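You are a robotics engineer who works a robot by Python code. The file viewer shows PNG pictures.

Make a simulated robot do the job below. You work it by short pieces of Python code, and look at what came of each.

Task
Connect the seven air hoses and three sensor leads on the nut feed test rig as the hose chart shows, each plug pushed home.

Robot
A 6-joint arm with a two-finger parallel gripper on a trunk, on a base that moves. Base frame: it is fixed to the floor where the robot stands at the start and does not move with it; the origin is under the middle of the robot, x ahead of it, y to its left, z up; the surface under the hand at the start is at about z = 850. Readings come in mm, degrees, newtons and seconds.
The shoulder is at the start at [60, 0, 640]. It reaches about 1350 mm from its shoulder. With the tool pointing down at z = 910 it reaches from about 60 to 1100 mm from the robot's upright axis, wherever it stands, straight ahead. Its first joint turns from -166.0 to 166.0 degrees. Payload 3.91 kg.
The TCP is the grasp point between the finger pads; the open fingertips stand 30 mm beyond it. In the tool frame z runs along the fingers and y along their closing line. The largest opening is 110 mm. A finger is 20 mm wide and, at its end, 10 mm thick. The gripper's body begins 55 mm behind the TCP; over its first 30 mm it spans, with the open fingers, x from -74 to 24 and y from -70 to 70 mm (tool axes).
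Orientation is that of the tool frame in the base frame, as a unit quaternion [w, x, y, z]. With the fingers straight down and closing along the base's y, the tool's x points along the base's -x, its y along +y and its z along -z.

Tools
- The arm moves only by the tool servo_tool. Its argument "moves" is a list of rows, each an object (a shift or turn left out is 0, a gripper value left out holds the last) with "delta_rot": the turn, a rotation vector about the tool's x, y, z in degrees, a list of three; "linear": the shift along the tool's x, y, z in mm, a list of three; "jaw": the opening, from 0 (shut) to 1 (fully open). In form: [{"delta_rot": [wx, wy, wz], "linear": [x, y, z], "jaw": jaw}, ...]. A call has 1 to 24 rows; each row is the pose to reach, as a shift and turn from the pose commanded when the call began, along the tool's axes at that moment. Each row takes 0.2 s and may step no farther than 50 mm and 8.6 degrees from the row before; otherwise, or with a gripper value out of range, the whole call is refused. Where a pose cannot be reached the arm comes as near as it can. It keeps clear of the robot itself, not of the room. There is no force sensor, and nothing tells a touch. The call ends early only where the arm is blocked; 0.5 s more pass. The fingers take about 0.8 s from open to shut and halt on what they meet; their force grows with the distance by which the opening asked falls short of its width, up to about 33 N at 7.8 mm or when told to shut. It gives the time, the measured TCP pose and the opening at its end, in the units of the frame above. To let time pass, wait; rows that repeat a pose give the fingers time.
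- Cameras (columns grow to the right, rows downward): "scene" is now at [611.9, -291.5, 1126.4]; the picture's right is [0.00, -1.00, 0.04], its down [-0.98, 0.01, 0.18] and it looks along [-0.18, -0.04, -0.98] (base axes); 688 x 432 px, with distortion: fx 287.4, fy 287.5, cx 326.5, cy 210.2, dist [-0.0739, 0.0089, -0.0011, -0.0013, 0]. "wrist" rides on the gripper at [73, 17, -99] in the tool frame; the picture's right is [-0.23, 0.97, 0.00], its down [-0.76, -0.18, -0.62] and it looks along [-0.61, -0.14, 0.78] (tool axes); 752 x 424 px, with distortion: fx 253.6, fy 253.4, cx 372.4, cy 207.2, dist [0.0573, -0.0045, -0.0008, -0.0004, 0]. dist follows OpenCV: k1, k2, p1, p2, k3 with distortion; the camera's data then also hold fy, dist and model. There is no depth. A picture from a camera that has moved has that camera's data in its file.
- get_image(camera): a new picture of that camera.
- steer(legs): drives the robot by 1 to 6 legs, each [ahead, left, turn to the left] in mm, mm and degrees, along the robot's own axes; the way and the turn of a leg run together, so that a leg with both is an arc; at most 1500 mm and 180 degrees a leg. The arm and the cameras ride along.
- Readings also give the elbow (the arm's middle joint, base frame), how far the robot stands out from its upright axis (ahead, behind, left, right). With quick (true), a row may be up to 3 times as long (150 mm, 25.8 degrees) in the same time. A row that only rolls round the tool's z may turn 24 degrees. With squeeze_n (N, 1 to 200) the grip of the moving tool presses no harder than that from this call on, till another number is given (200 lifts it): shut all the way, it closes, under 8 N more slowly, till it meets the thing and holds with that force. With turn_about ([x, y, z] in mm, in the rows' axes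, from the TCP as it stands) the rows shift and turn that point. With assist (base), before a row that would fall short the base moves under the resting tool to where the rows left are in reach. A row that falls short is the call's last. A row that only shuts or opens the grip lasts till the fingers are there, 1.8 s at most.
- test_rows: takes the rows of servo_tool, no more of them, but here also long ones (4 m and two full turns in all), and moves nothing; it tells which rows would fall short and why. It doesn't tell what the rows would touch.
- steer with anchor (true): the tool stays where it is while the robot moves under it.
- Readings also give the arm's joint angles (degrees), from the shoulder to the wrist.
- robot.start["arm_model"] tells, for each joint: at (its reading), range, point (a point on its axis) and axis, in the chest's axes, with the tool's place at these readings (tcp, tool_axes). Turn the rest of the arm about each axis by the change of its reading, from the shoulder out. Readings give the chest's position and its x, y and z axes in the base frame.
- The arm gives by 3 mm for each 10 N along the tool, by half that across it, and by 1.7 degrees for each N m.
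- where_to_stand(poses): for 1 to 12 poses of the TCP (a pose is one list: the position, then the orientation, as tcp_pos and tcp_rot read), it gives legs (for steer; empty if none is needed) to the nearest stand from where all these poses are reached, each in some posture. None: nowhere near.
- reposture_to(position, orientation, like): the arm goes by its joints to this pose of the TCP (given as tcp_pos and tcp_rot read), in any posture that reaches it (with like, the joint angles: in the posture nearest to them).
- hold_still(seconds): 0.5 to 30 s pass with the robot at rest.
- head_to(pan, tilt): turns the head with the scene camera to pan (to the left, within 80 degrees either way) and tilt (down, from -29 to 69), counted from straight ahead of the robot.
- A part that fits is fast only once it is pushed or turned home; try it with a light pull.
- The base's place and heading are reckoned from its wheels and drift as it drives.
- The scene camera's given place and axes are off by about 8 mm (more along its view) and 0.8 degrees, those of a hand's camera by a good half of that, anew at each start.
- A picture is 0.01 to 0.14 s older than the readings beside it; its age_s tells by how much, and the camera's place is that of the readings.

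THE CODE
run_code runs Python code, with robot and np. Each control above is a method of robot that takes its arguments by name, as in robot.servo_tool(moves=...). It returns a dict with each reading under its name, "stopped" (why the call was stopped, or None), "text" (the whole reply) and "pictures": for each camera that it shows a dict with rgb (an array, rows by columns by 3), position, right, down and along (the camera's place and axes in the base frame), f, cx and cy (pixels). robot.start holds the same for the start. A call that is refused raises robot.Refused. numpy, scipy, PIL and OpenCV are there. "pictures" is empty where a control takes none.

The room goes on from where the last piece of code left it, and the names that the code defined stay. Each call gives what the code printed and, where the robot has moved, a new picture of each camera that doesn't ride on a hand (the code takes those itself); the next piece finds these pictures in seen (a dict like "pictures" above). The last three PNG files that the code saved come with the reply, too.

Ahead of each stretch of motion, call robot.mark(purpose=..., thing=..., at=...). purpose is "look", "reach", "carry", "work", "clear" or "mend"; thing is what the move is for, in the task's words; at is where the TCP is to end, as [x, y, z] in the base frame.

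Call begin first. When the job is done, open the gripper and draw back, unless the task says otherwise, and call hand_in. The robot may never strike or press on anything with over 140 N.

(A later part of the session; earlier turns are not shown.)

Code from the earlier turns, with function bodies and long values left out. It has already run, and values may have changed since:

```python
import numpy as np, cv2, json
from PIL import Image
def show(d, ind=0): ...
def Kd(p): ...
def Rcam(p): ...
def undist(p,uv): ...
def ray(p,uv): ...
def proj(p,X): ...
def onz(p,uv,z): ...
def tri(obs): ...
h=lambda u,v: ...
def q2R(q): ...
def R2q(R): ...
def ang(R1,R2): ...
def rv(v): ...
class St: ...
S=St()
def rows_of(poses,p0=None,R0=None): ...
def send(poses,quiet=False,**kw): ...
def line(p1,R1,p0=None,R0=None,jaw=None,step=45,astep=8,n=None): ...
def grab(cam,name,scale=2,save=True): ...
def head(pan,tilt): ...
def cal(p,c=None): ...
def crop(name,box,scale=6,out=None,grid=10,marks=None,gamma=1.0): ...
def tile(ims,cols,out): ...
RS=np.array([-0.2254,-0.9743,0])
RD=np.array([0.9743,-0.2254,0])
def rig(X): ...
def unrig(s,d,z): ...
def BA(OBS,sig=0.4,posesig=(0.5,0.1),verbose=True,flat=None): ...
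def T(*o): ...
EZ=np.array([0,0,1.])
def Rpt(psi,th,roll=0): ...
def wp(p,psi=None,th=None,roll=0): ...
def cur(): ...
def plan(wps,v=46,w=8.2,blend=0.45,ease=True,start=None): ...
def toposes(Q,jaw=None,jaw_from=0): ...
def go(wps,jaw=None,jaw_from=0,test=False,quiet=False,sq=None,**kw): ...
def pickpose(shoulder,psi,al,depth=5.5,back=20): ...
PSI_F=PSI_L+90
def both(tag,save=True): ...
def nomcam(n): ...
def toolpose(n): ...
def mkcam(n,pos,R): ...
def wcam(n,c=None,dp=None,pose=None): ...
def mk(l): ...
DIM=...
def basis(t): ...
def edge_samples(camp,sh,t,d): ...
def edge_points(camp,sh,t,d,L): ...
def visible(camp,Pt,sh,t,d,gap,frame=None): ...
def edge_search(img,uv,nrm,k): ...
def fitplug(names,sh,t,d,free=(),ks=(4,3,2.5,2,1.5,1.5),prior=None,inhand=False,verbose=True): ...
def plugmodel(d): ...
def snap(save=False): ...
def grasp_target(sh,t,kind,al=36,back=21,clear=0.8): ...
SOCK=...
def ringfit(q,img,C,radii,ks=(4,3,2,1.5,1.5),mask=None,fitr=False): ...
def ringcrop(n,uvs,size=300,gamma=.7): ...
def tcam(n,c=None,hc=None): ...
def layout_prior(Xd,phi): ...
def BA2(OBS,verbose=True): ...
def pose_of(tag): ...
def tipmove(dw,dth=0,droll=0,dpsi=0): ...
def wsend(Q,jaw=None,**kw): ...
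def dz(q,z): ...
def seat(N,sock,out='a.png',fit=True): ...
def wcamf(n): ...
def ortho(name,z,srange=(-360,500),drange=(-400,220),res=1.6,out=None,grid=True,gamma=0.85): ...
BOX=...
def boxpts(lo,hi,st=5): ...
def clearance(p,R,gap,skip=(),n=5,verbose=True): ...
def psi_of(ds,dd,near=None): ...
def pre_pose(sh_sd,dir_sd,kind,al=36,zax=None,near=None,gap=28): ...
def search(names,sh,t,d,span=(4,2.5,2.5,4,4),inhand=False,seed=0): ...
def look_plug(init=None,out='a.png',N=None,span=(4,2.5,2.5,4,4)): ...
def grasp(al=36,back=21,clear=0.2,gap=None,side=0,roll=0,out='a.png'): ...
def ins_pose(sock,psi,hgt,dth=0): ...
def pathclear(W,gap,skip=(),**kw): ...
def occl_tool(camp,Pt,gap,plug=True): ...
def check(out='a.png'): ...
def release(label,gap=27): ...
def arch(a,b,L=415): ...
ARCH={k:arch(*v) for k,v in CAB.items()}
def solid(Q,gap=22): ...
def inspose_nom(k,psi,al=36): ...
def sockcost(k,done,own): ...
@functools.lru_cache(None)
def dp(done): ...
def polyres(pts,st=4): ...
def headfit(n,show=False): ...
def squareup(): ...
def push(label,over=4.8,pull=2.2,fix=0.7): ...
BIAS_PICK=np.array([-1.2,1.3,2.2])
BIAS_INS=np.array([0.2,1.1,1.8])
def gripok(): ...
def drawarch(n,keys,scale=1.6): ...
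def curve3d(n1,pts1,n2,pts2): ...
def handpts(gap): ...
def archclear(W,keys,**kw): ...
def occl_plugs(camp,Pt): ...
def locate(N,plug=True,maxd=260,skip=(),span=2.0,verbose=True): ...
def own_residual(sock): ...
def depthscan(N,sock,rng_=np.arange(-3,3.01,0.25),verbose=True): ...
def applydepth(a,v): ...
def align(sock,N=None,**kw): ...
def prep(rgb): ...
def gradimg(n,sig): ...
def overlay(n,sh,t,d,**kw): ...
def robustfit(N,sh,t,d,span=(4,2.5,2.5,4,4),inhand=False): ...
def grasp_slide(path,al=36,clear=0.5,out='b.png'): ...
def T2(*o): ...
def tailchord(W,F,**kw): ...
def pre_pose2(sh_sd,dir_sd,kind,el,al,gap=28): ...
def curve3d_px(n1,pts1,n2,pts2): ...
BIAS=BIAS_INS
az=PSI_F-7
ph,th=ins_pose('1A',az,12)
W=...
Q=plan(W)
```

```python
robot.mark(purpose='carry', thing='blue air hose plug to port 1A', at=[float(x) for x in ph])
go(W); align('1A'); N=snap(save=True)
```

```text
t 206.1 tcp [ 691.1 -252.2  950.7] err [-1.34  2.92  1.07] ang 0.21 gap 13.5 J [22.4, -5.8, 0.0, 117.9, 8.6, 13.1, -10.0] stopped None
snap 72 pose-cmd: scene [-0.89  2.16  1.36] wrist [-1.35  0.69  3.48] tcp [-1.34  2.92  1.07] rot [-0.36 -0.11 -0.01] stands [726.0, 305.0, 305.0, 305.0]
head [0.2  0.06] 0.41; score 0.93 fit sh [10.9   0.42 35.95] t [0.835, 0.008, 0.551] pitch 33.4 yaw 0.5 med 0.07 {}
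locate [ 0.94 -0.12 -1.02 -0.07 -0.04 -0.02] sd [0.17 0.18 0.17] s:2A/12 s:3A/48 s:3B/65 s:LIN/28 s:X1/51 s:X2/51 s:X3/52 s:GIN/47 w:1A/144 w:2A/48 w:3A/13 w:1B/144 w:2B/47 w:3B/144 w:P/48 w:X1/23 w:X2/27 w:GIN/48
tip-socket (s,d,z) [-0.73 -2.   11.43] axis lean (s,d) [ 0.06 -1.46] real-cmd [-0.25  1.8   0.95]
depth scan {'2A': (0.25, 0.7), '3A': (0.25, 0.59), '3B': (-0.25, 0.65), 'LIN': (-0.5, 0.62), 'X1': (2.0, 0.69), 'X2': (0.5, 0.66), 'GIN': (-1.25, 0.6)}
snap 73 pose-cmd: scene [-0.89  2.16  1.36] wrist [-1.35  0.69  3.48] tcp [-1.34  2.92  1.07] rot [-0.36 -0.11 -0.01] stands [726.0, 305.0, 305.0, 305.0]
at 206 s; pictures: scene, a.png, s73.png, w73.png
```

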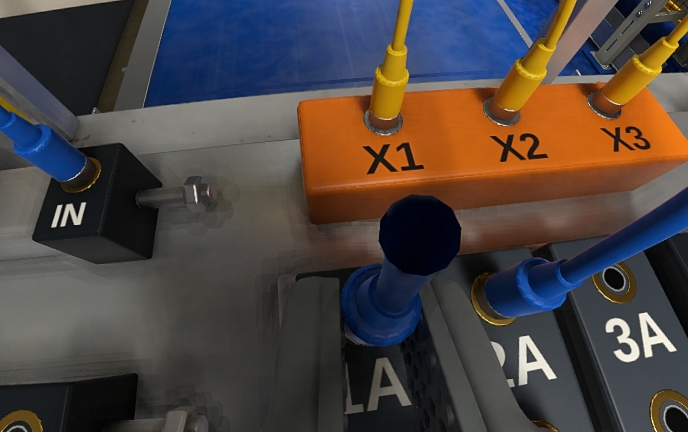

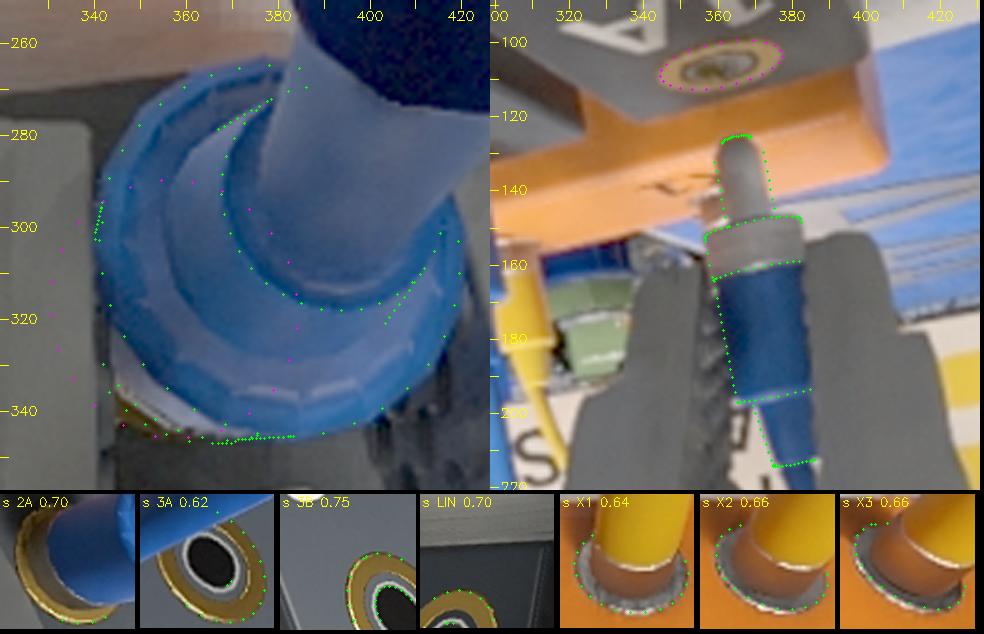

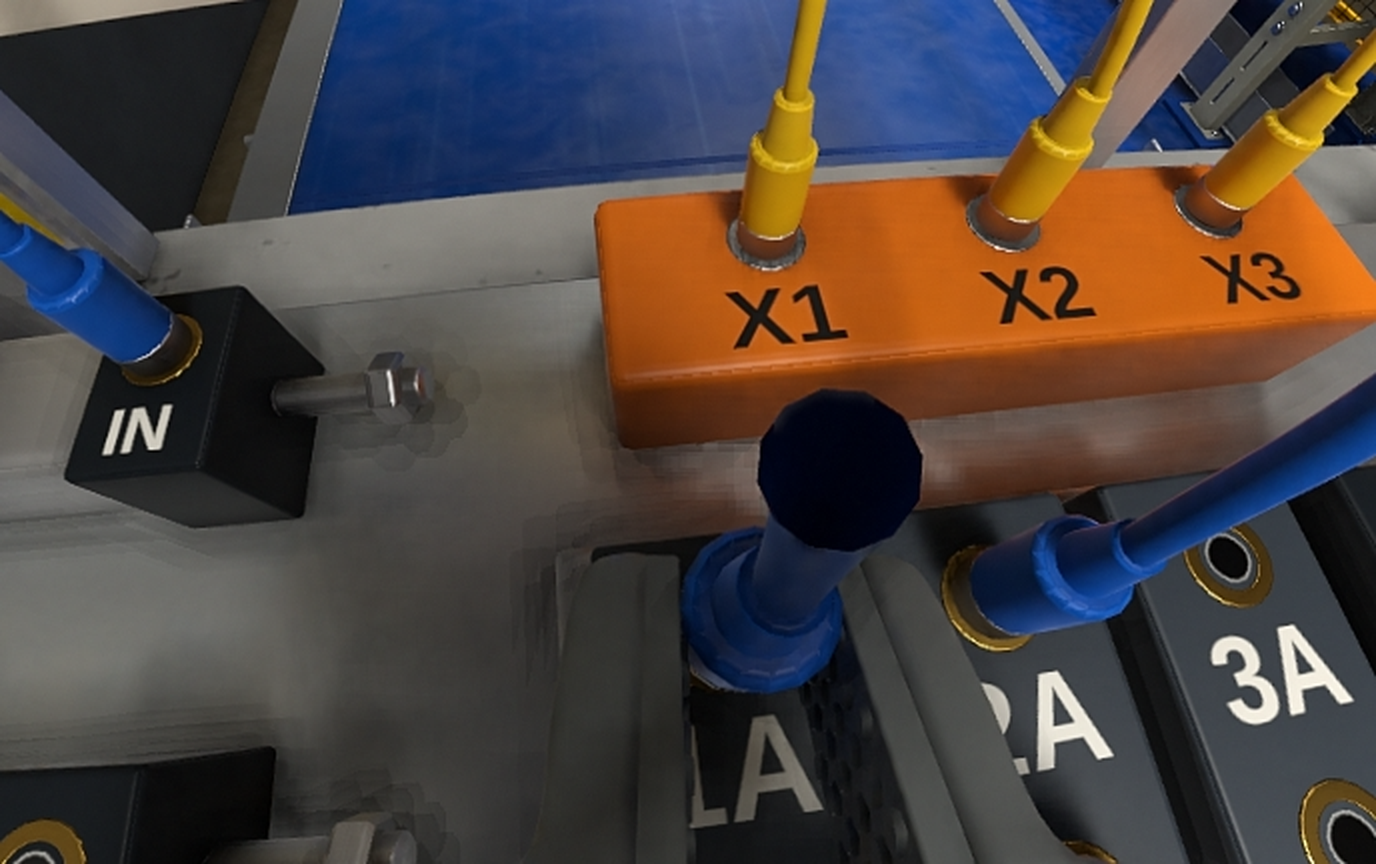

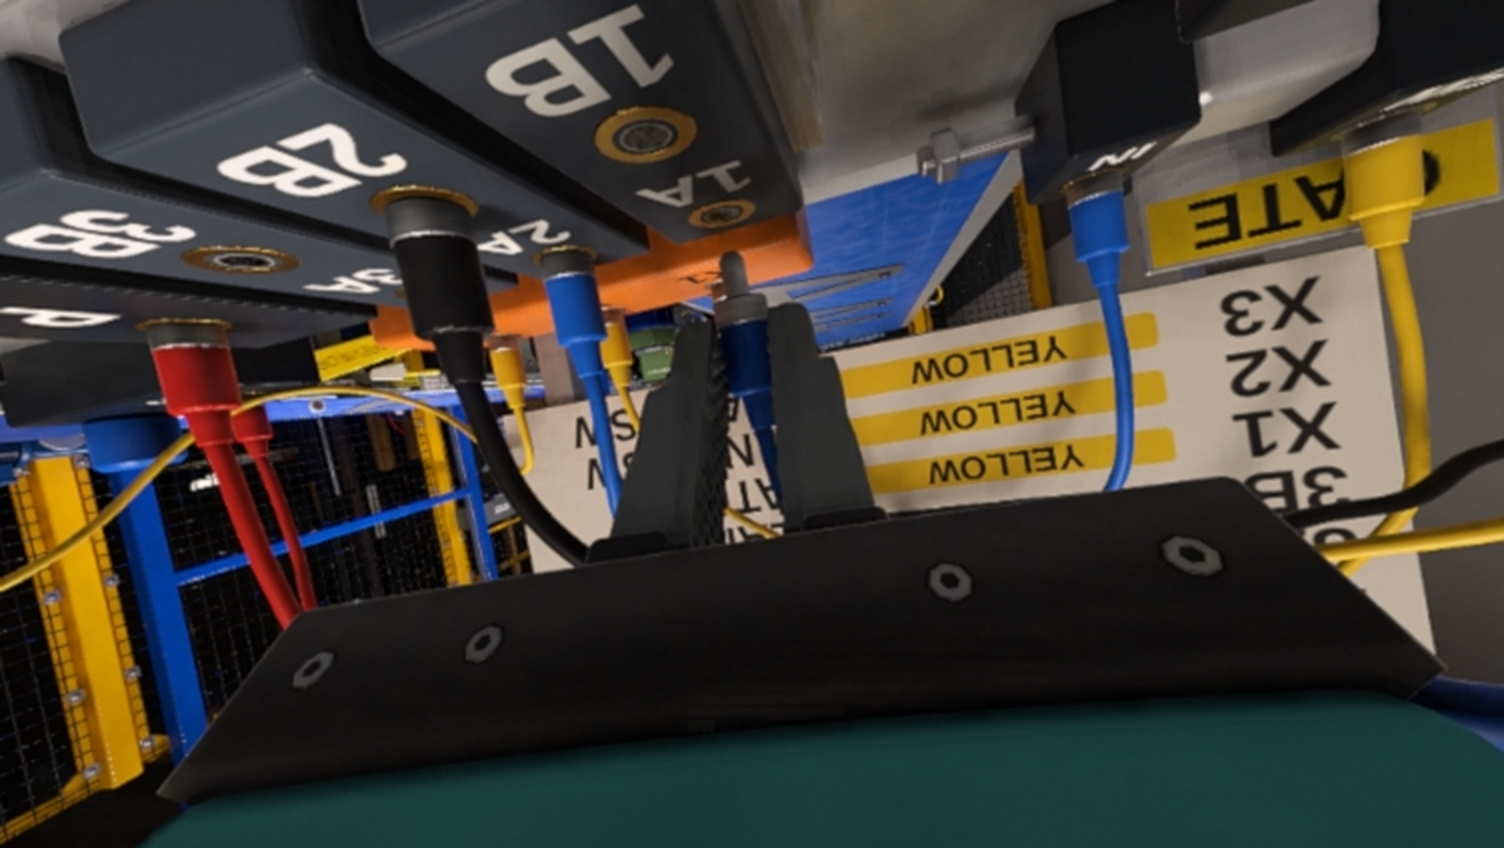

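```python
print(push(('blue','1A')))
```

```text
entry: z lag 2.0; push: z lag 4.1 of 4.8; pull: z lag -1.6 of -2.2
snap 74 pose-cmd: scene [-0.83  2.01 -1.3 ] wrist [-0.65  1.95  0.54] tcp [-0.57  2.77 -0.6 ] rot [-0.04  0.46  0.05] stands [727.0, 305.0, 305.0, 305.0]
head [0.18 0.04] 0.51; fit sh [10.83  0.39 35.55] t [0.842, 0.002, 0.54] pitch 32.7 yaw 0.1 med 0.31 {}
locate [ 0.23 -0.15 -0.38 -0.14 -0.17 -0.02] sd [0.19 0.21 0.15] s:2A/42 s:3A/5 s:X1/51 s:X2/51 s:X3/52 s:GIN/48 w:2A/48 w:1B/144 w:2B/47 w:3B/144 w:LIN/128
shoulder-face [-0.65 -0.66  0.6 ] slip in hand -0.3
True
at 209 s; pictures: scene, a.png
```

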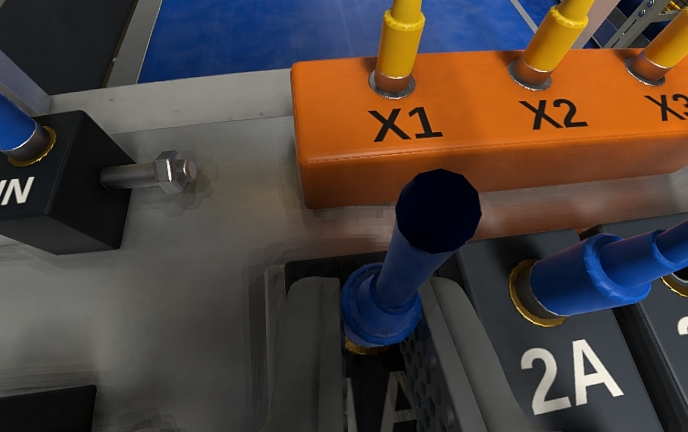

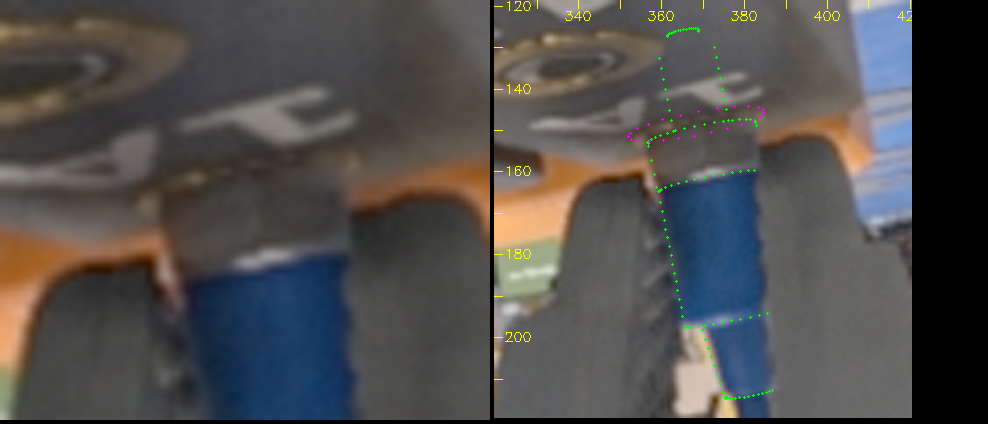

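```python
release(('blue','1A'),gap=28)
robot.mark(purpose='reach', thing='free plug of the blue air hose', at=[float(x) for x in unrig(-40,-260,885)])
W=[wp(S.p-120*S.R[:,2]+12*RS),wp(unrig(15,-235,1040),160,-12)]
pathclear(W,28); go(W)
N=snap(save=True); headfit(N[0]); ortho(N[0],857.5,(-200,120),(-380,-130),3.5,out='a.png')
```

```text
0:finger/plug 1A+ 12 | 1:finger/plug 2B+ 26 | 2:finger/plug 2B+ 59 | 3:finger/valves 93 | 4:finger/valves 121 | 5:finger/table 141 | 6:finger/table 148 | 7:finger/table 156 | 8:finger/table 160
t 212.2 tcp [ 434.7 -212.9 1041.7] err [0.44 1.25 1.7 ] ang 0.25 gap 28.5 J [30.8, -20.3, 0.0, 111.8, 2.4, 76.4, -11.2] stopped None
snap 75 pose-cmd: scene [-0.76  1.59  1.54] wrist [0.7  1.81 2.65] tcp [0.44 1.25 1.7 ] rot [-0.09 -0.29  0.07] stands [528.0, 305.0, 305.0, 305.0]
head [-0.08  0.04] 0.63;
at 212 s; pictures: scene, s75.png, w75.png, a.png
```

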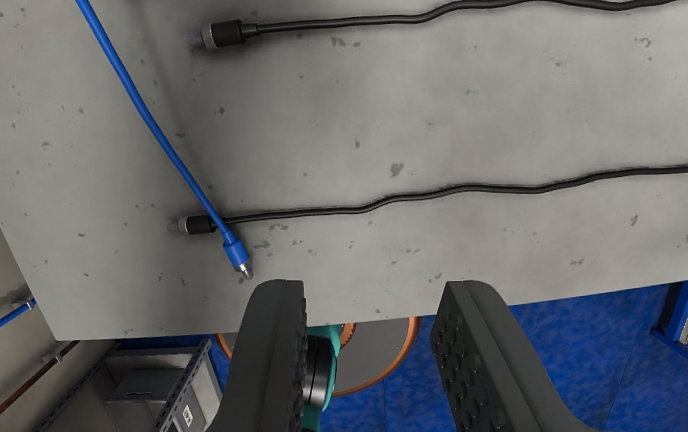

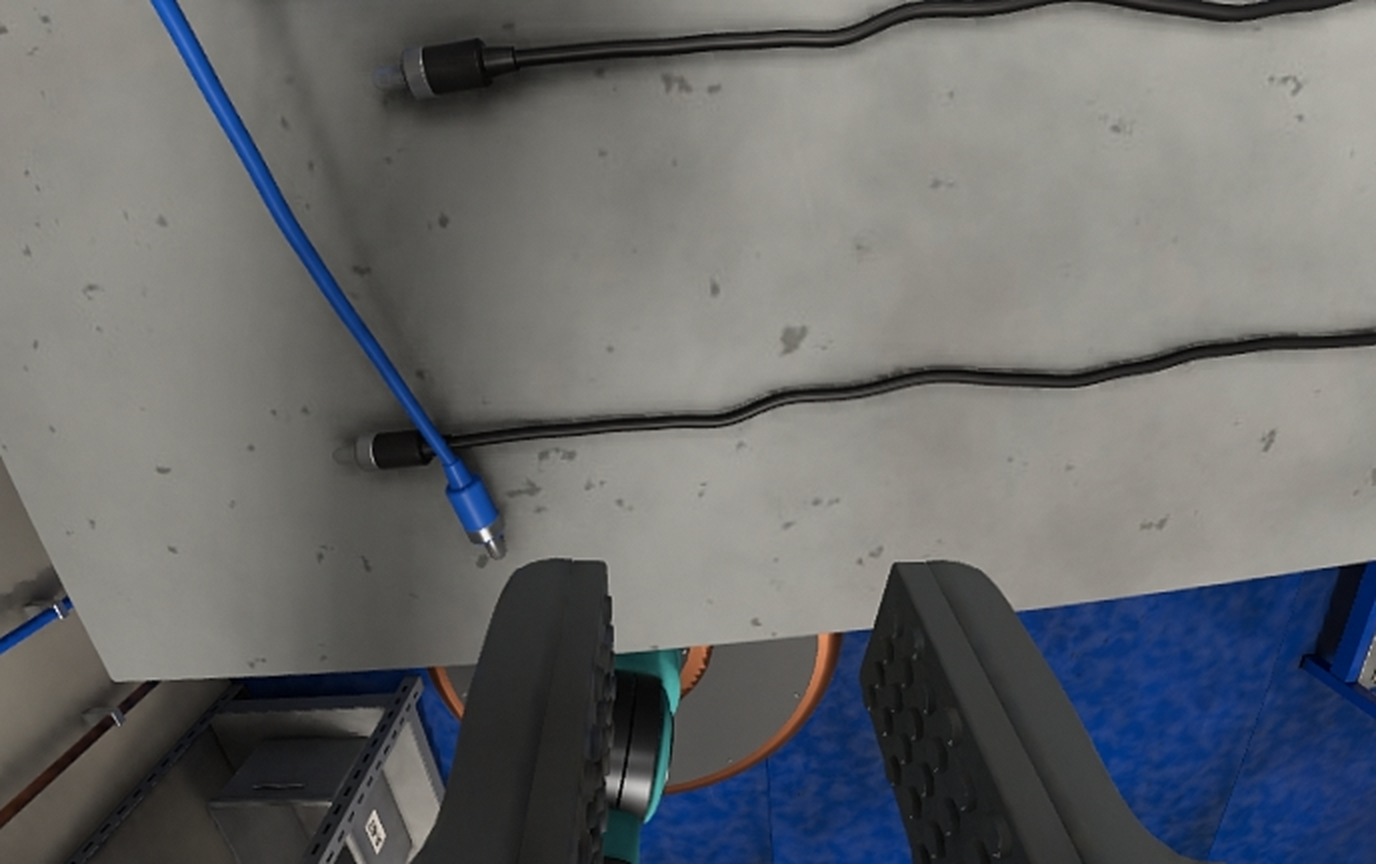

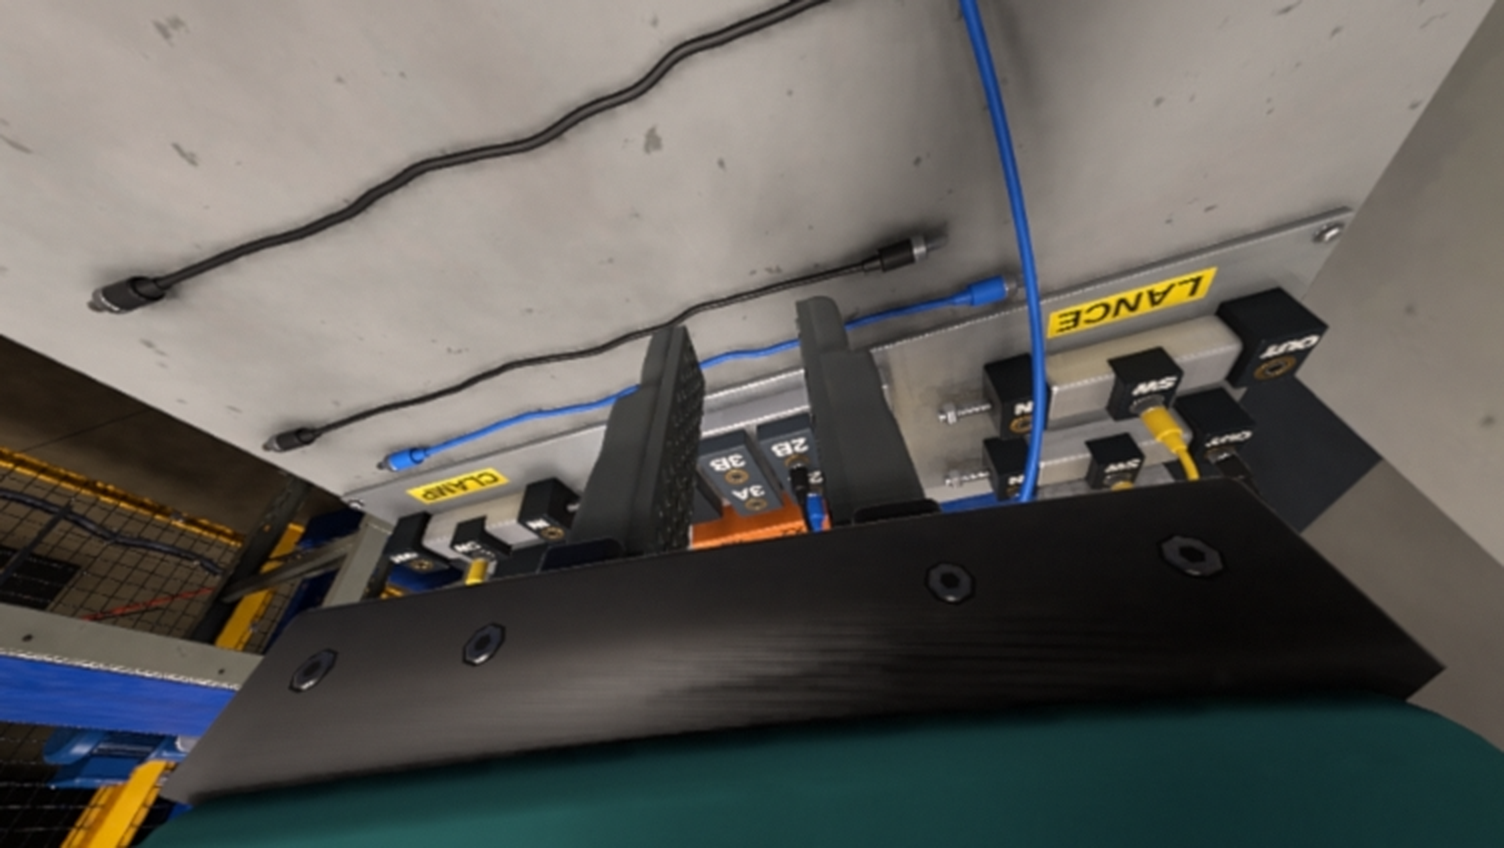

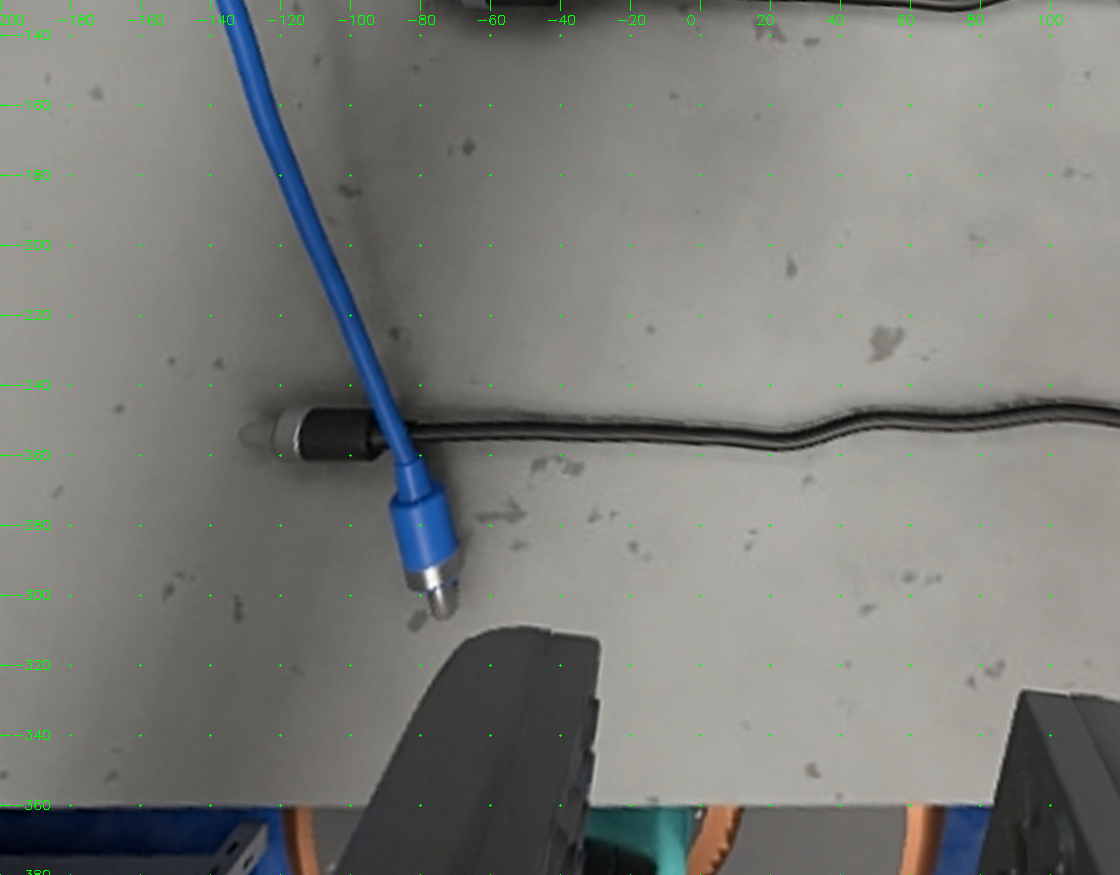

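```python
BIAS=BIAS_PICK
p,pre,psi=pre_pose((-75.3,-296),(0.2,-0.97),'a',gap=26)
shw,tw=S.exp
t0,R0=pose_of(N[0][1:])
for el in (0,-10,-20):
    tw_=np.cos(np.radians(el))*tw+np.sin(np.radians(el))*EZ
    sh,t,_=robustfit(N[:1],R0.T@(shw-t0),R0.T@tw_,DIM['a'],(2,2,2,4,4))
    twf=R0@t; print('world sh',rig(t0+R0@sh),'elev %.1f'%np.degrees(np.arcsin(twf[2])),'psi %.1f'%(np.degrees(np.arctan2(twf[1],twf[0]))%360))
tile([overlay(N[0],sh,t,DIM['a'],size=560,pad=22)],1,'a.png')
W=[wp(pre+[0,0,70],psi,24),wp(pre,psi,36)]
pathclear(W,26); archclear(W,['2b','2a','x2']); go(W,test=True)
```

```text
psi 178.6 finger/table 1  head/table 13  body/table 62  head/plate 75  wrist/table 76
score 0.44 fit sh [107.17  80.76 165.21] t [0.96, -0.276, -0.053] pitch -3.1 yaw -16.0 med 0.26 {}
world sh [ -75.11 -294.53  857.73] elev -8.8 psi 176.3
score 0.46 fit sh [106.98  80.68 165.  ] t [0.96, -0.275, -0.05] pitch -3.0 yaw -16.0 med 0.25 {}
world sh [ -75.01 -294.4   857.98] elev -8.9 psi 176.2
score 0.46 fit sh [106.79  80.57 164.77] t [0.96, -0.275, -0.049] pitch -3.0 yaw -16.0 med 0.25 {}
world sh [ -74.9  -294.28  858.24] elev -9.0 psi 176.3
0:finger/table 154 | 1:finger/table 144 | 2:finger/table 132 | 3:finger/table 119 | 4:finger/table 104 | 5:finger/table 85 | 6:finger/table 49 | 7:finger/table 29
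arch: {'2b': [199, 169, 127, 125, 108], '2a': [215, 175, 161, 139, 126], 'x2': [227, 181, 140, 114, 110]}
8 rows; every row is in reach
at 212 s; pictures: scene, a.png
```

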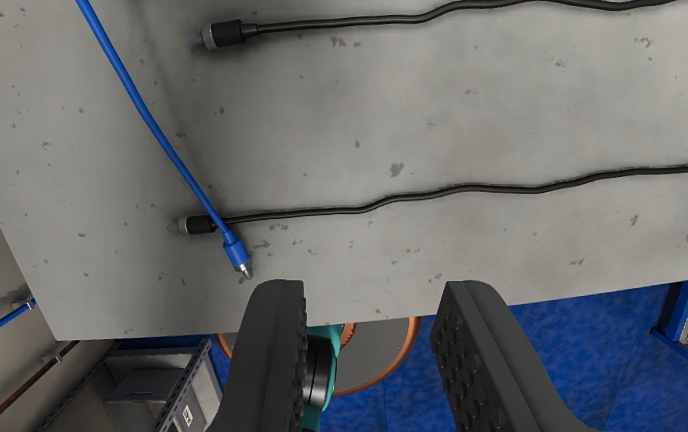

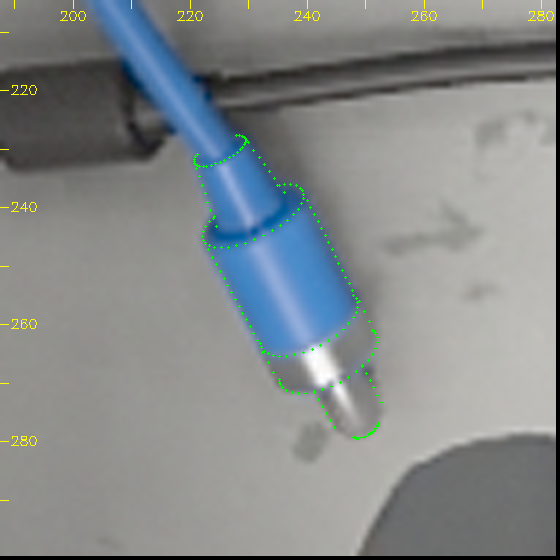

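```python
p,pre,psi=pre_pose2((-75.1,-294.5),(0.165,-0.986),'a',-9,30,gap=26)
robot.mark(purpose='reach', thing='free plug of the blue air hose', at=[float(x) for x in p])
go([wp(pre+[0,0,70],psi,20),wp(pre,psi,30)],jaw=0.24)
N=look_plug(span=(4,3,3,5,5)); Image.fromarray(np.vstack([N[0][0][:,:688] if isinstance(N[0][0],np.ndarray) else np.zeros((1,688,3),np.uint8)])).save('b.png') if False else None
```

```text
psi 176.5 finger/table 4  head/table 26  body/table 71  head/plate 86  wrist/table 89
t 214.1 tcp [ 434.2 -114.8  913.2] err [-1.61  1.79  0.88] ang 0.23 gap 26.5 J [14.3, -8.4, 0.0, 118.0, -5.7, 99.8, -10.3] stopped None
snap 76 pose-cmd: scene [-1.95  0.46  1.66] wrist [-0.52  1.21  0.41] tcp [-1.61  1.79  0.88] rot [-0.25  0.09  0.07] stands [597.0, 305.0, 305.0, 305.0]
head [-0.02 -0.08] 0.41; score 0.97 fit sh [ 5.57  1.3  67.4 ] t [0.788, -0.009, 0.616] pitch 38.0 yaw -0.5 med 0.24 {}
world sh [ -75.83 -295.31  857.76] elev -8.0 psi 177.1
at 214 s; pictures: scene, a.png
```

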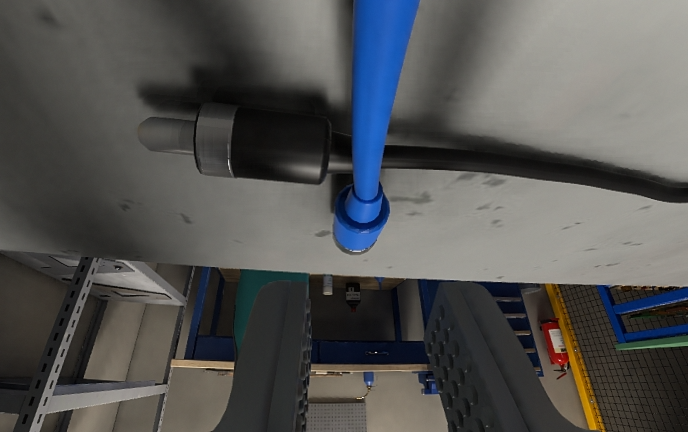

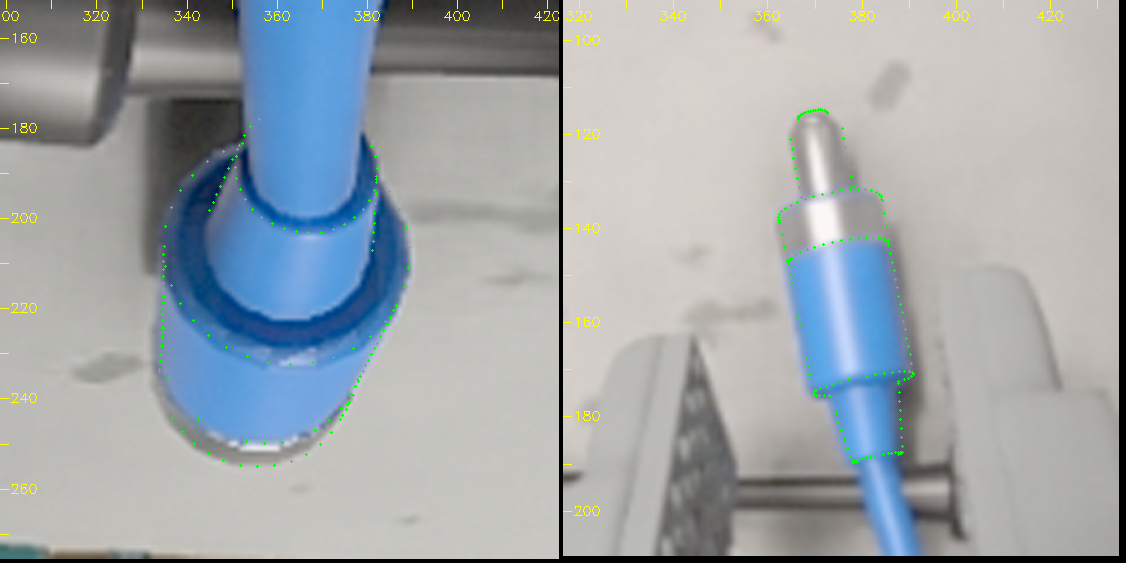

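```python
grasp(al=30,out='b.png',clear=0.3); print(gripok(), S.last['finger_gap'])
squareup(); BIAS=BIAS_INS
for az in (PSI_F-5,PSI_F+5,PSI_F+12,PSI_F+20):
    ph,th=ins_pose('LOUT',az,12); print(az,th,rig(ph),end=' '); clearance(dz(ph,-24),Rpt(az,th),28)
    print({k:int(solid((ARCH[k]-dz(ph,-24)-BIAS)@Rpt(az,th),14).min()) for k in ('x1','x2','2a','2b')})
```

```text
t 216.0 tcp [ 424.3 -113.2  884. ] err [-0.23  1.14  1.09] ang 0.42 gap 13.5 J [14.3, -8.6, 0.0, 121.4, -5.9, 96.7, -10.4] stopped None
snap 77 pose-cmd: scene [-1.2   0.46  1.44] wrist [-0.3   0.1   0.61] tcp [-0.23  1.14  1.09] rot [-0.25  0.1   0.09] stands [588.0, 305.0, 305.0, 305.0]
head [-0.38  0.14] 0.24; score 0.81 fit sh [14.15 -0.14 38.97] t [0.806, -0.003, 0.592] pitch 36.3 yaw -0.2 med 0.24 {}
depth 7.1 back 24.8
False 13.5
161.97403438378234 -53.67293286164231 [-260.46   -1.97  954.15] finger/LANCE 9  wrist/wall 10  body/wall 29  finger/LSW 30  cam/wall 33
{'x1': 110, 'x2': 50, '2a': 150, '2b': 86}
171.97403438378234 -53.67293286164231 [-256.45   -1.97  954.15] finger/LANCE 9  finger/LSW 26  finger/plug LSW 34  finger/plug LSW+ 36  wrist/wall 39
{'x1': 109, 'x2': 47, '2a': 144, '2b': 79}
178.97403438378234 -53.67293286164231 [-253.67   -1.55  954.15] finger/LANCE 9  finger/LSW 24  finger/plug LSW 32  finger/plug LSW+ 34  finger/plate 49
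{'x1': 104, 'x2': 44, '2a': 141, '2b': 74}
186.97403438378234 -53.67293286164231 [-250.58   -0.67  954.15] finger/LANCE 9  finger/LSW 23  finger/plug LSW 29  finger/plug LSW+ 32  body/plug LSW+ 47
{'x1': 99, 'x2': 35, '2a': 138, '2b': 69}
at 216 s; pictures: scene, b.png
```

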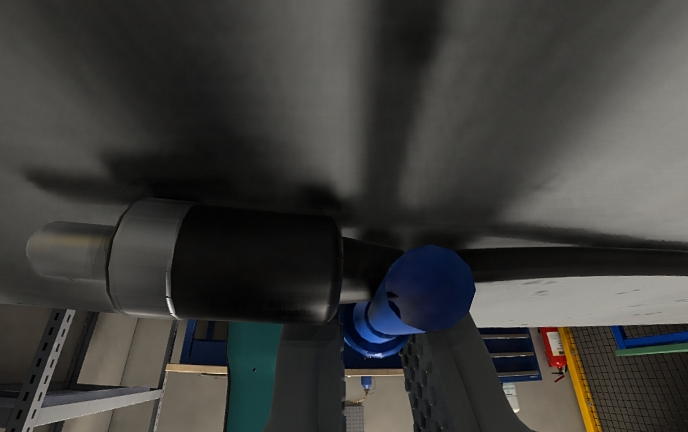

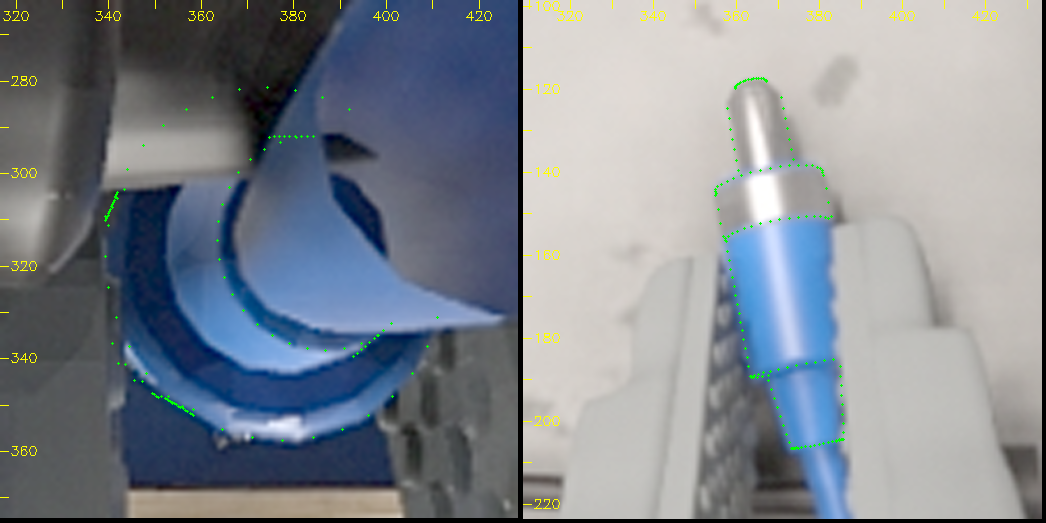

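```python
az=PSI_F+10; ph,th=ins_pose('LOUT',az,12)
W=[wp(S.p+[0,0,75]+15*RD,S.psi,24),wp(unrig(-170,-165,1015),az,-16),wp(ph+[0,0,35]-40*RD+8*RS,az,th+3),wp(ph,az,th)]
pathclear(W,14); archclear(W,['2b','2a','x2']); print(tailchord(W,SOCK['1A']+[0,0,37]))
t=go(W,test=True)
if 'every row is in reach' in t['text']:
    robot.mark(purpose='carry', thing='blue air hose plug to LANCE OUT', at=[float(x) for x in ph])
    go(W); align('LOUT'); N=snap(save=True)
```

```text
0:finger/table 29 | 1:finger/table 68 | 2:finger/table 89 | 3:finger/table 103 | 4:finger/table 114 | 5:finger/table 122 | 6:wrist/wall 124 | 7:wrist/wall 109 | 8:wrist/wall 93 | 9:wrist/wall 78 | 10:wrist/wall 62 | 11:finger/LANCE 47 | 12:finger/LANCE 33
arch: {'2b': [133, 124, 155, 158, 145, 123, 81, 81], '2a': [157, 168, 172, 191, 184, 168, 144, 144], 'x2': [125, 121, 138, 130, 107, 62, 47, 47]}
[320, 304, 290, 280, 273, 267, 262, 258, 256, 256, 259, 260, 259]
13 rows; every row is in reach
t 219.3 tcp [722.5  -1.7 956.3] err [0.21 2.51 2.15] ang 0.36 gap 13.5 J [-0.7, -7.6, 0.0, 118.6, -10.6, 15.6, 12.2] stopped None
snap 78 pose-cmd: scene [-0.6   1.86  1.44] wrist [-0.47  2.45  2.98] tcp [0.21 2.51 2.15] rot [-0.04  0.08  0.26] stands [753.0, 305.0, 305.0, 305.0]
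head [0.08 0.14] 0.34; score 0.88 fit sh [14.07  0.01 37.97] t [0.809, 0.003, 0.588] pitch 36.0 yaw 0.2 med 0.24 {}
locate [ 1.03  0.76 -0.81  0.02  0.04 -0.15] sd [0.36 0.28 0.27] s:LSW/29 s:GIN/40 s:GSW/51 s:GOUT/47 w:LIN/144 w:LSW/52 w:LOUT/144 w:GSW/52 w:GOUT/26
tip-socket (s,d,z) [-1.99 -0.84 12.2 ] axis lean (s,d) [ 0.07 -0.44] real-cmd [0.74 3.04 1.38]
depth scan {'LSW': (0.25, 0.71), 'LOUT': (1.0, 0.51), 'GSW': (0.0, 0.7), 'GOUT': (0.75, 0.68)}
snap 79 pose-cmd: scene [-0.6   1.86  1.44] wrist [-0.47  2.45  2.98] tcp [0.21 2.51 2.15] rot [-0.04  0.08  0.26] stands [753.0, 305.0, 305.0, 305.0]
at 219 s; pictures: scene, a.png, s79.png, w79.png
```

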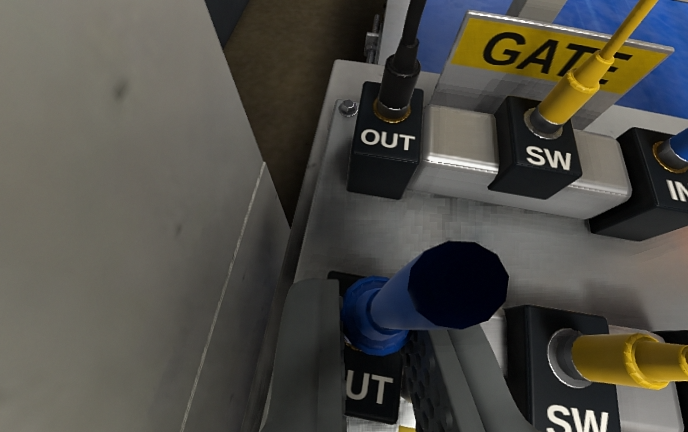

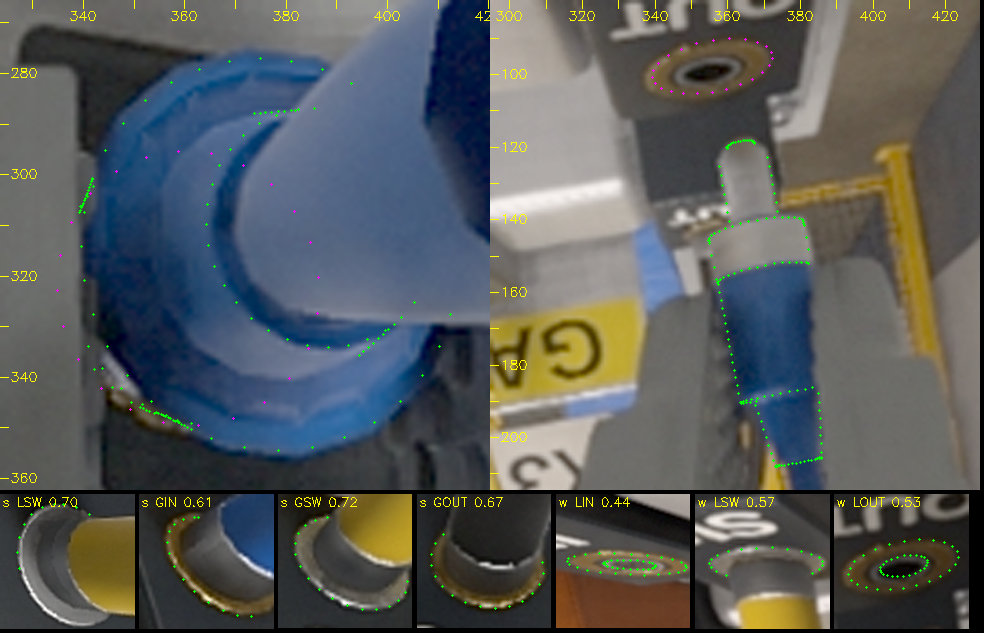

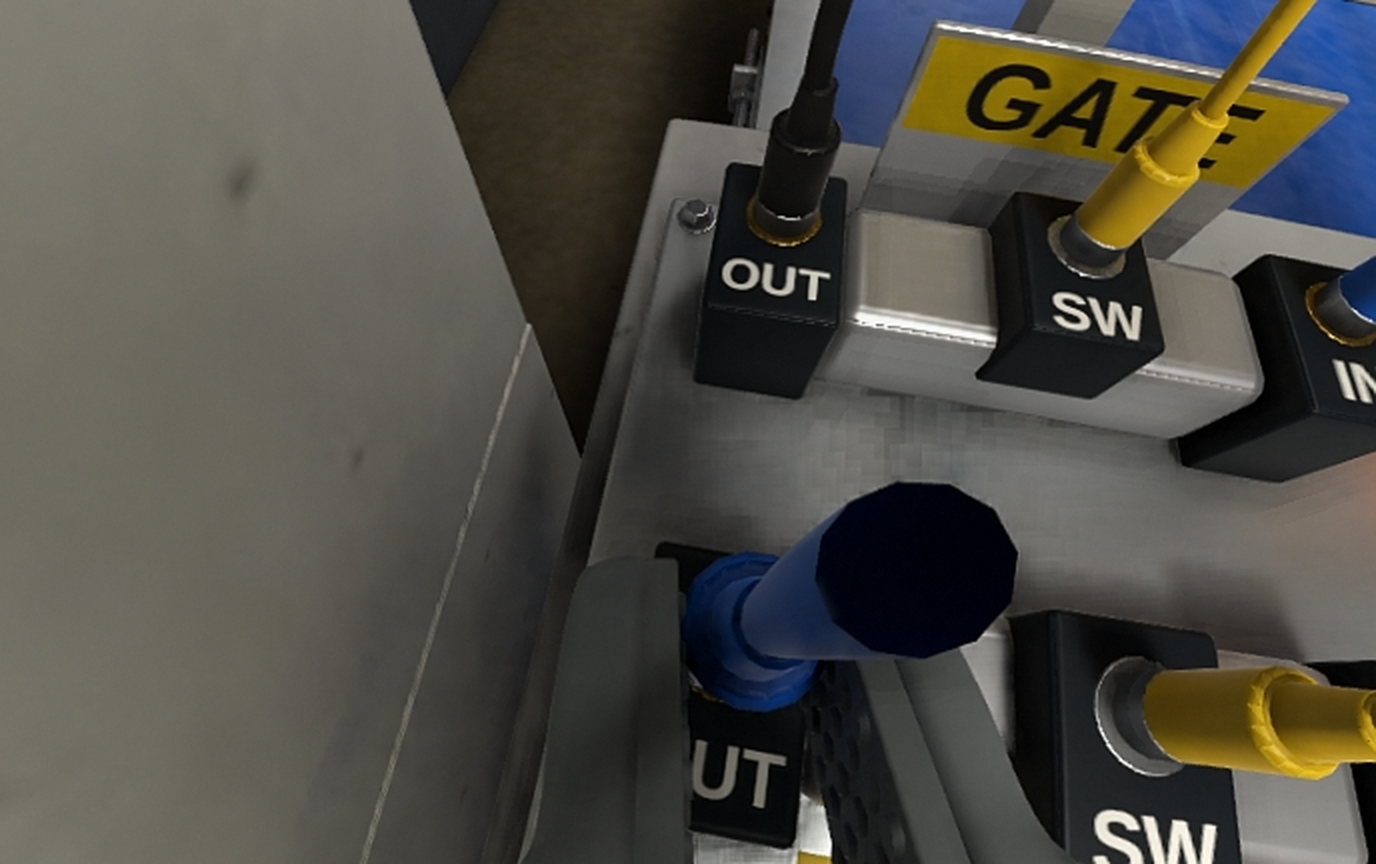

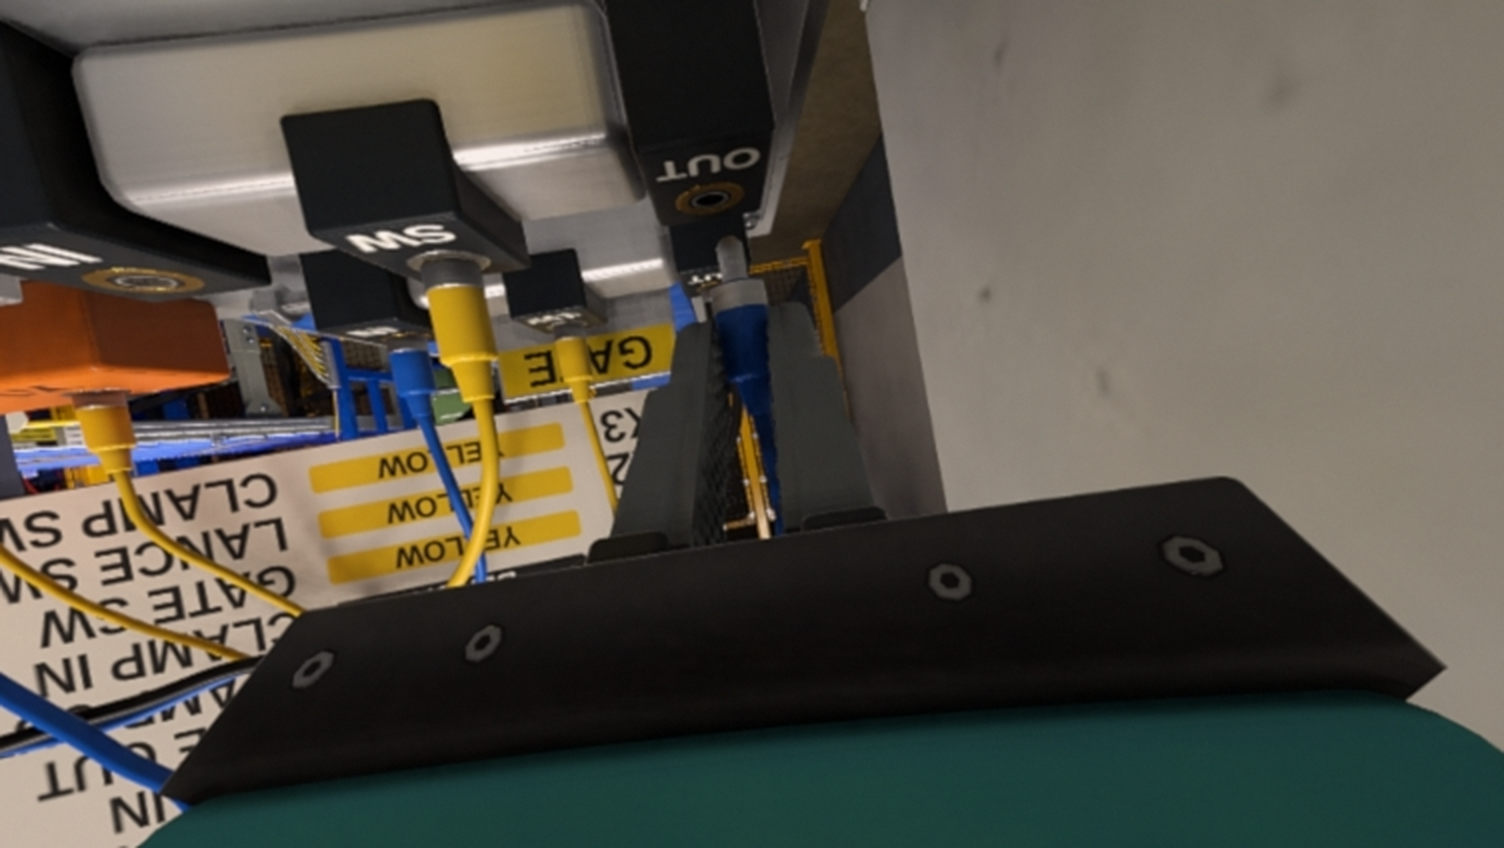

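```python
applydepth(0.5,S.v); print(S.off); print(push(('blue','LANCE OUT')))
```

```text
offset now [-2.01 -0.38 12.01]
[-2.01 -0.38 12.01]
entry: z lag 1.1; push: z lag 5.6 of 4.8; pull: z lag -1.1 of -2.2
snap 80 pose-cmd: scene [-0.72  1.16 -1.05] wrist [-0.63  2.68 -0.1 ] tcp [-0.06  0.73  0.52] rot [-0.05 -0.04  0.31] stands [752.0, 305.0, 305.0, 305.0]
head [0.04 0.1 ] 0.38; fit sh [14.27  0.24 37.53] t [0.821, 0.011, 0.571] pitch 34.8 yaw 0.6 med 0.30 {}
locate [ 1.    0.02 -1.78  0.11 -0.06 -0.01] sd [0.37 0.28 0.41] s:LSW/50 s:GSW/51 s:GOUT/48 w:LIN/144 w:LSW/51
shoulder-face [ 1.42 -0.66 -0.75] slip in hand -0.1
True
at 222 s; pictures: scene, a.png
```

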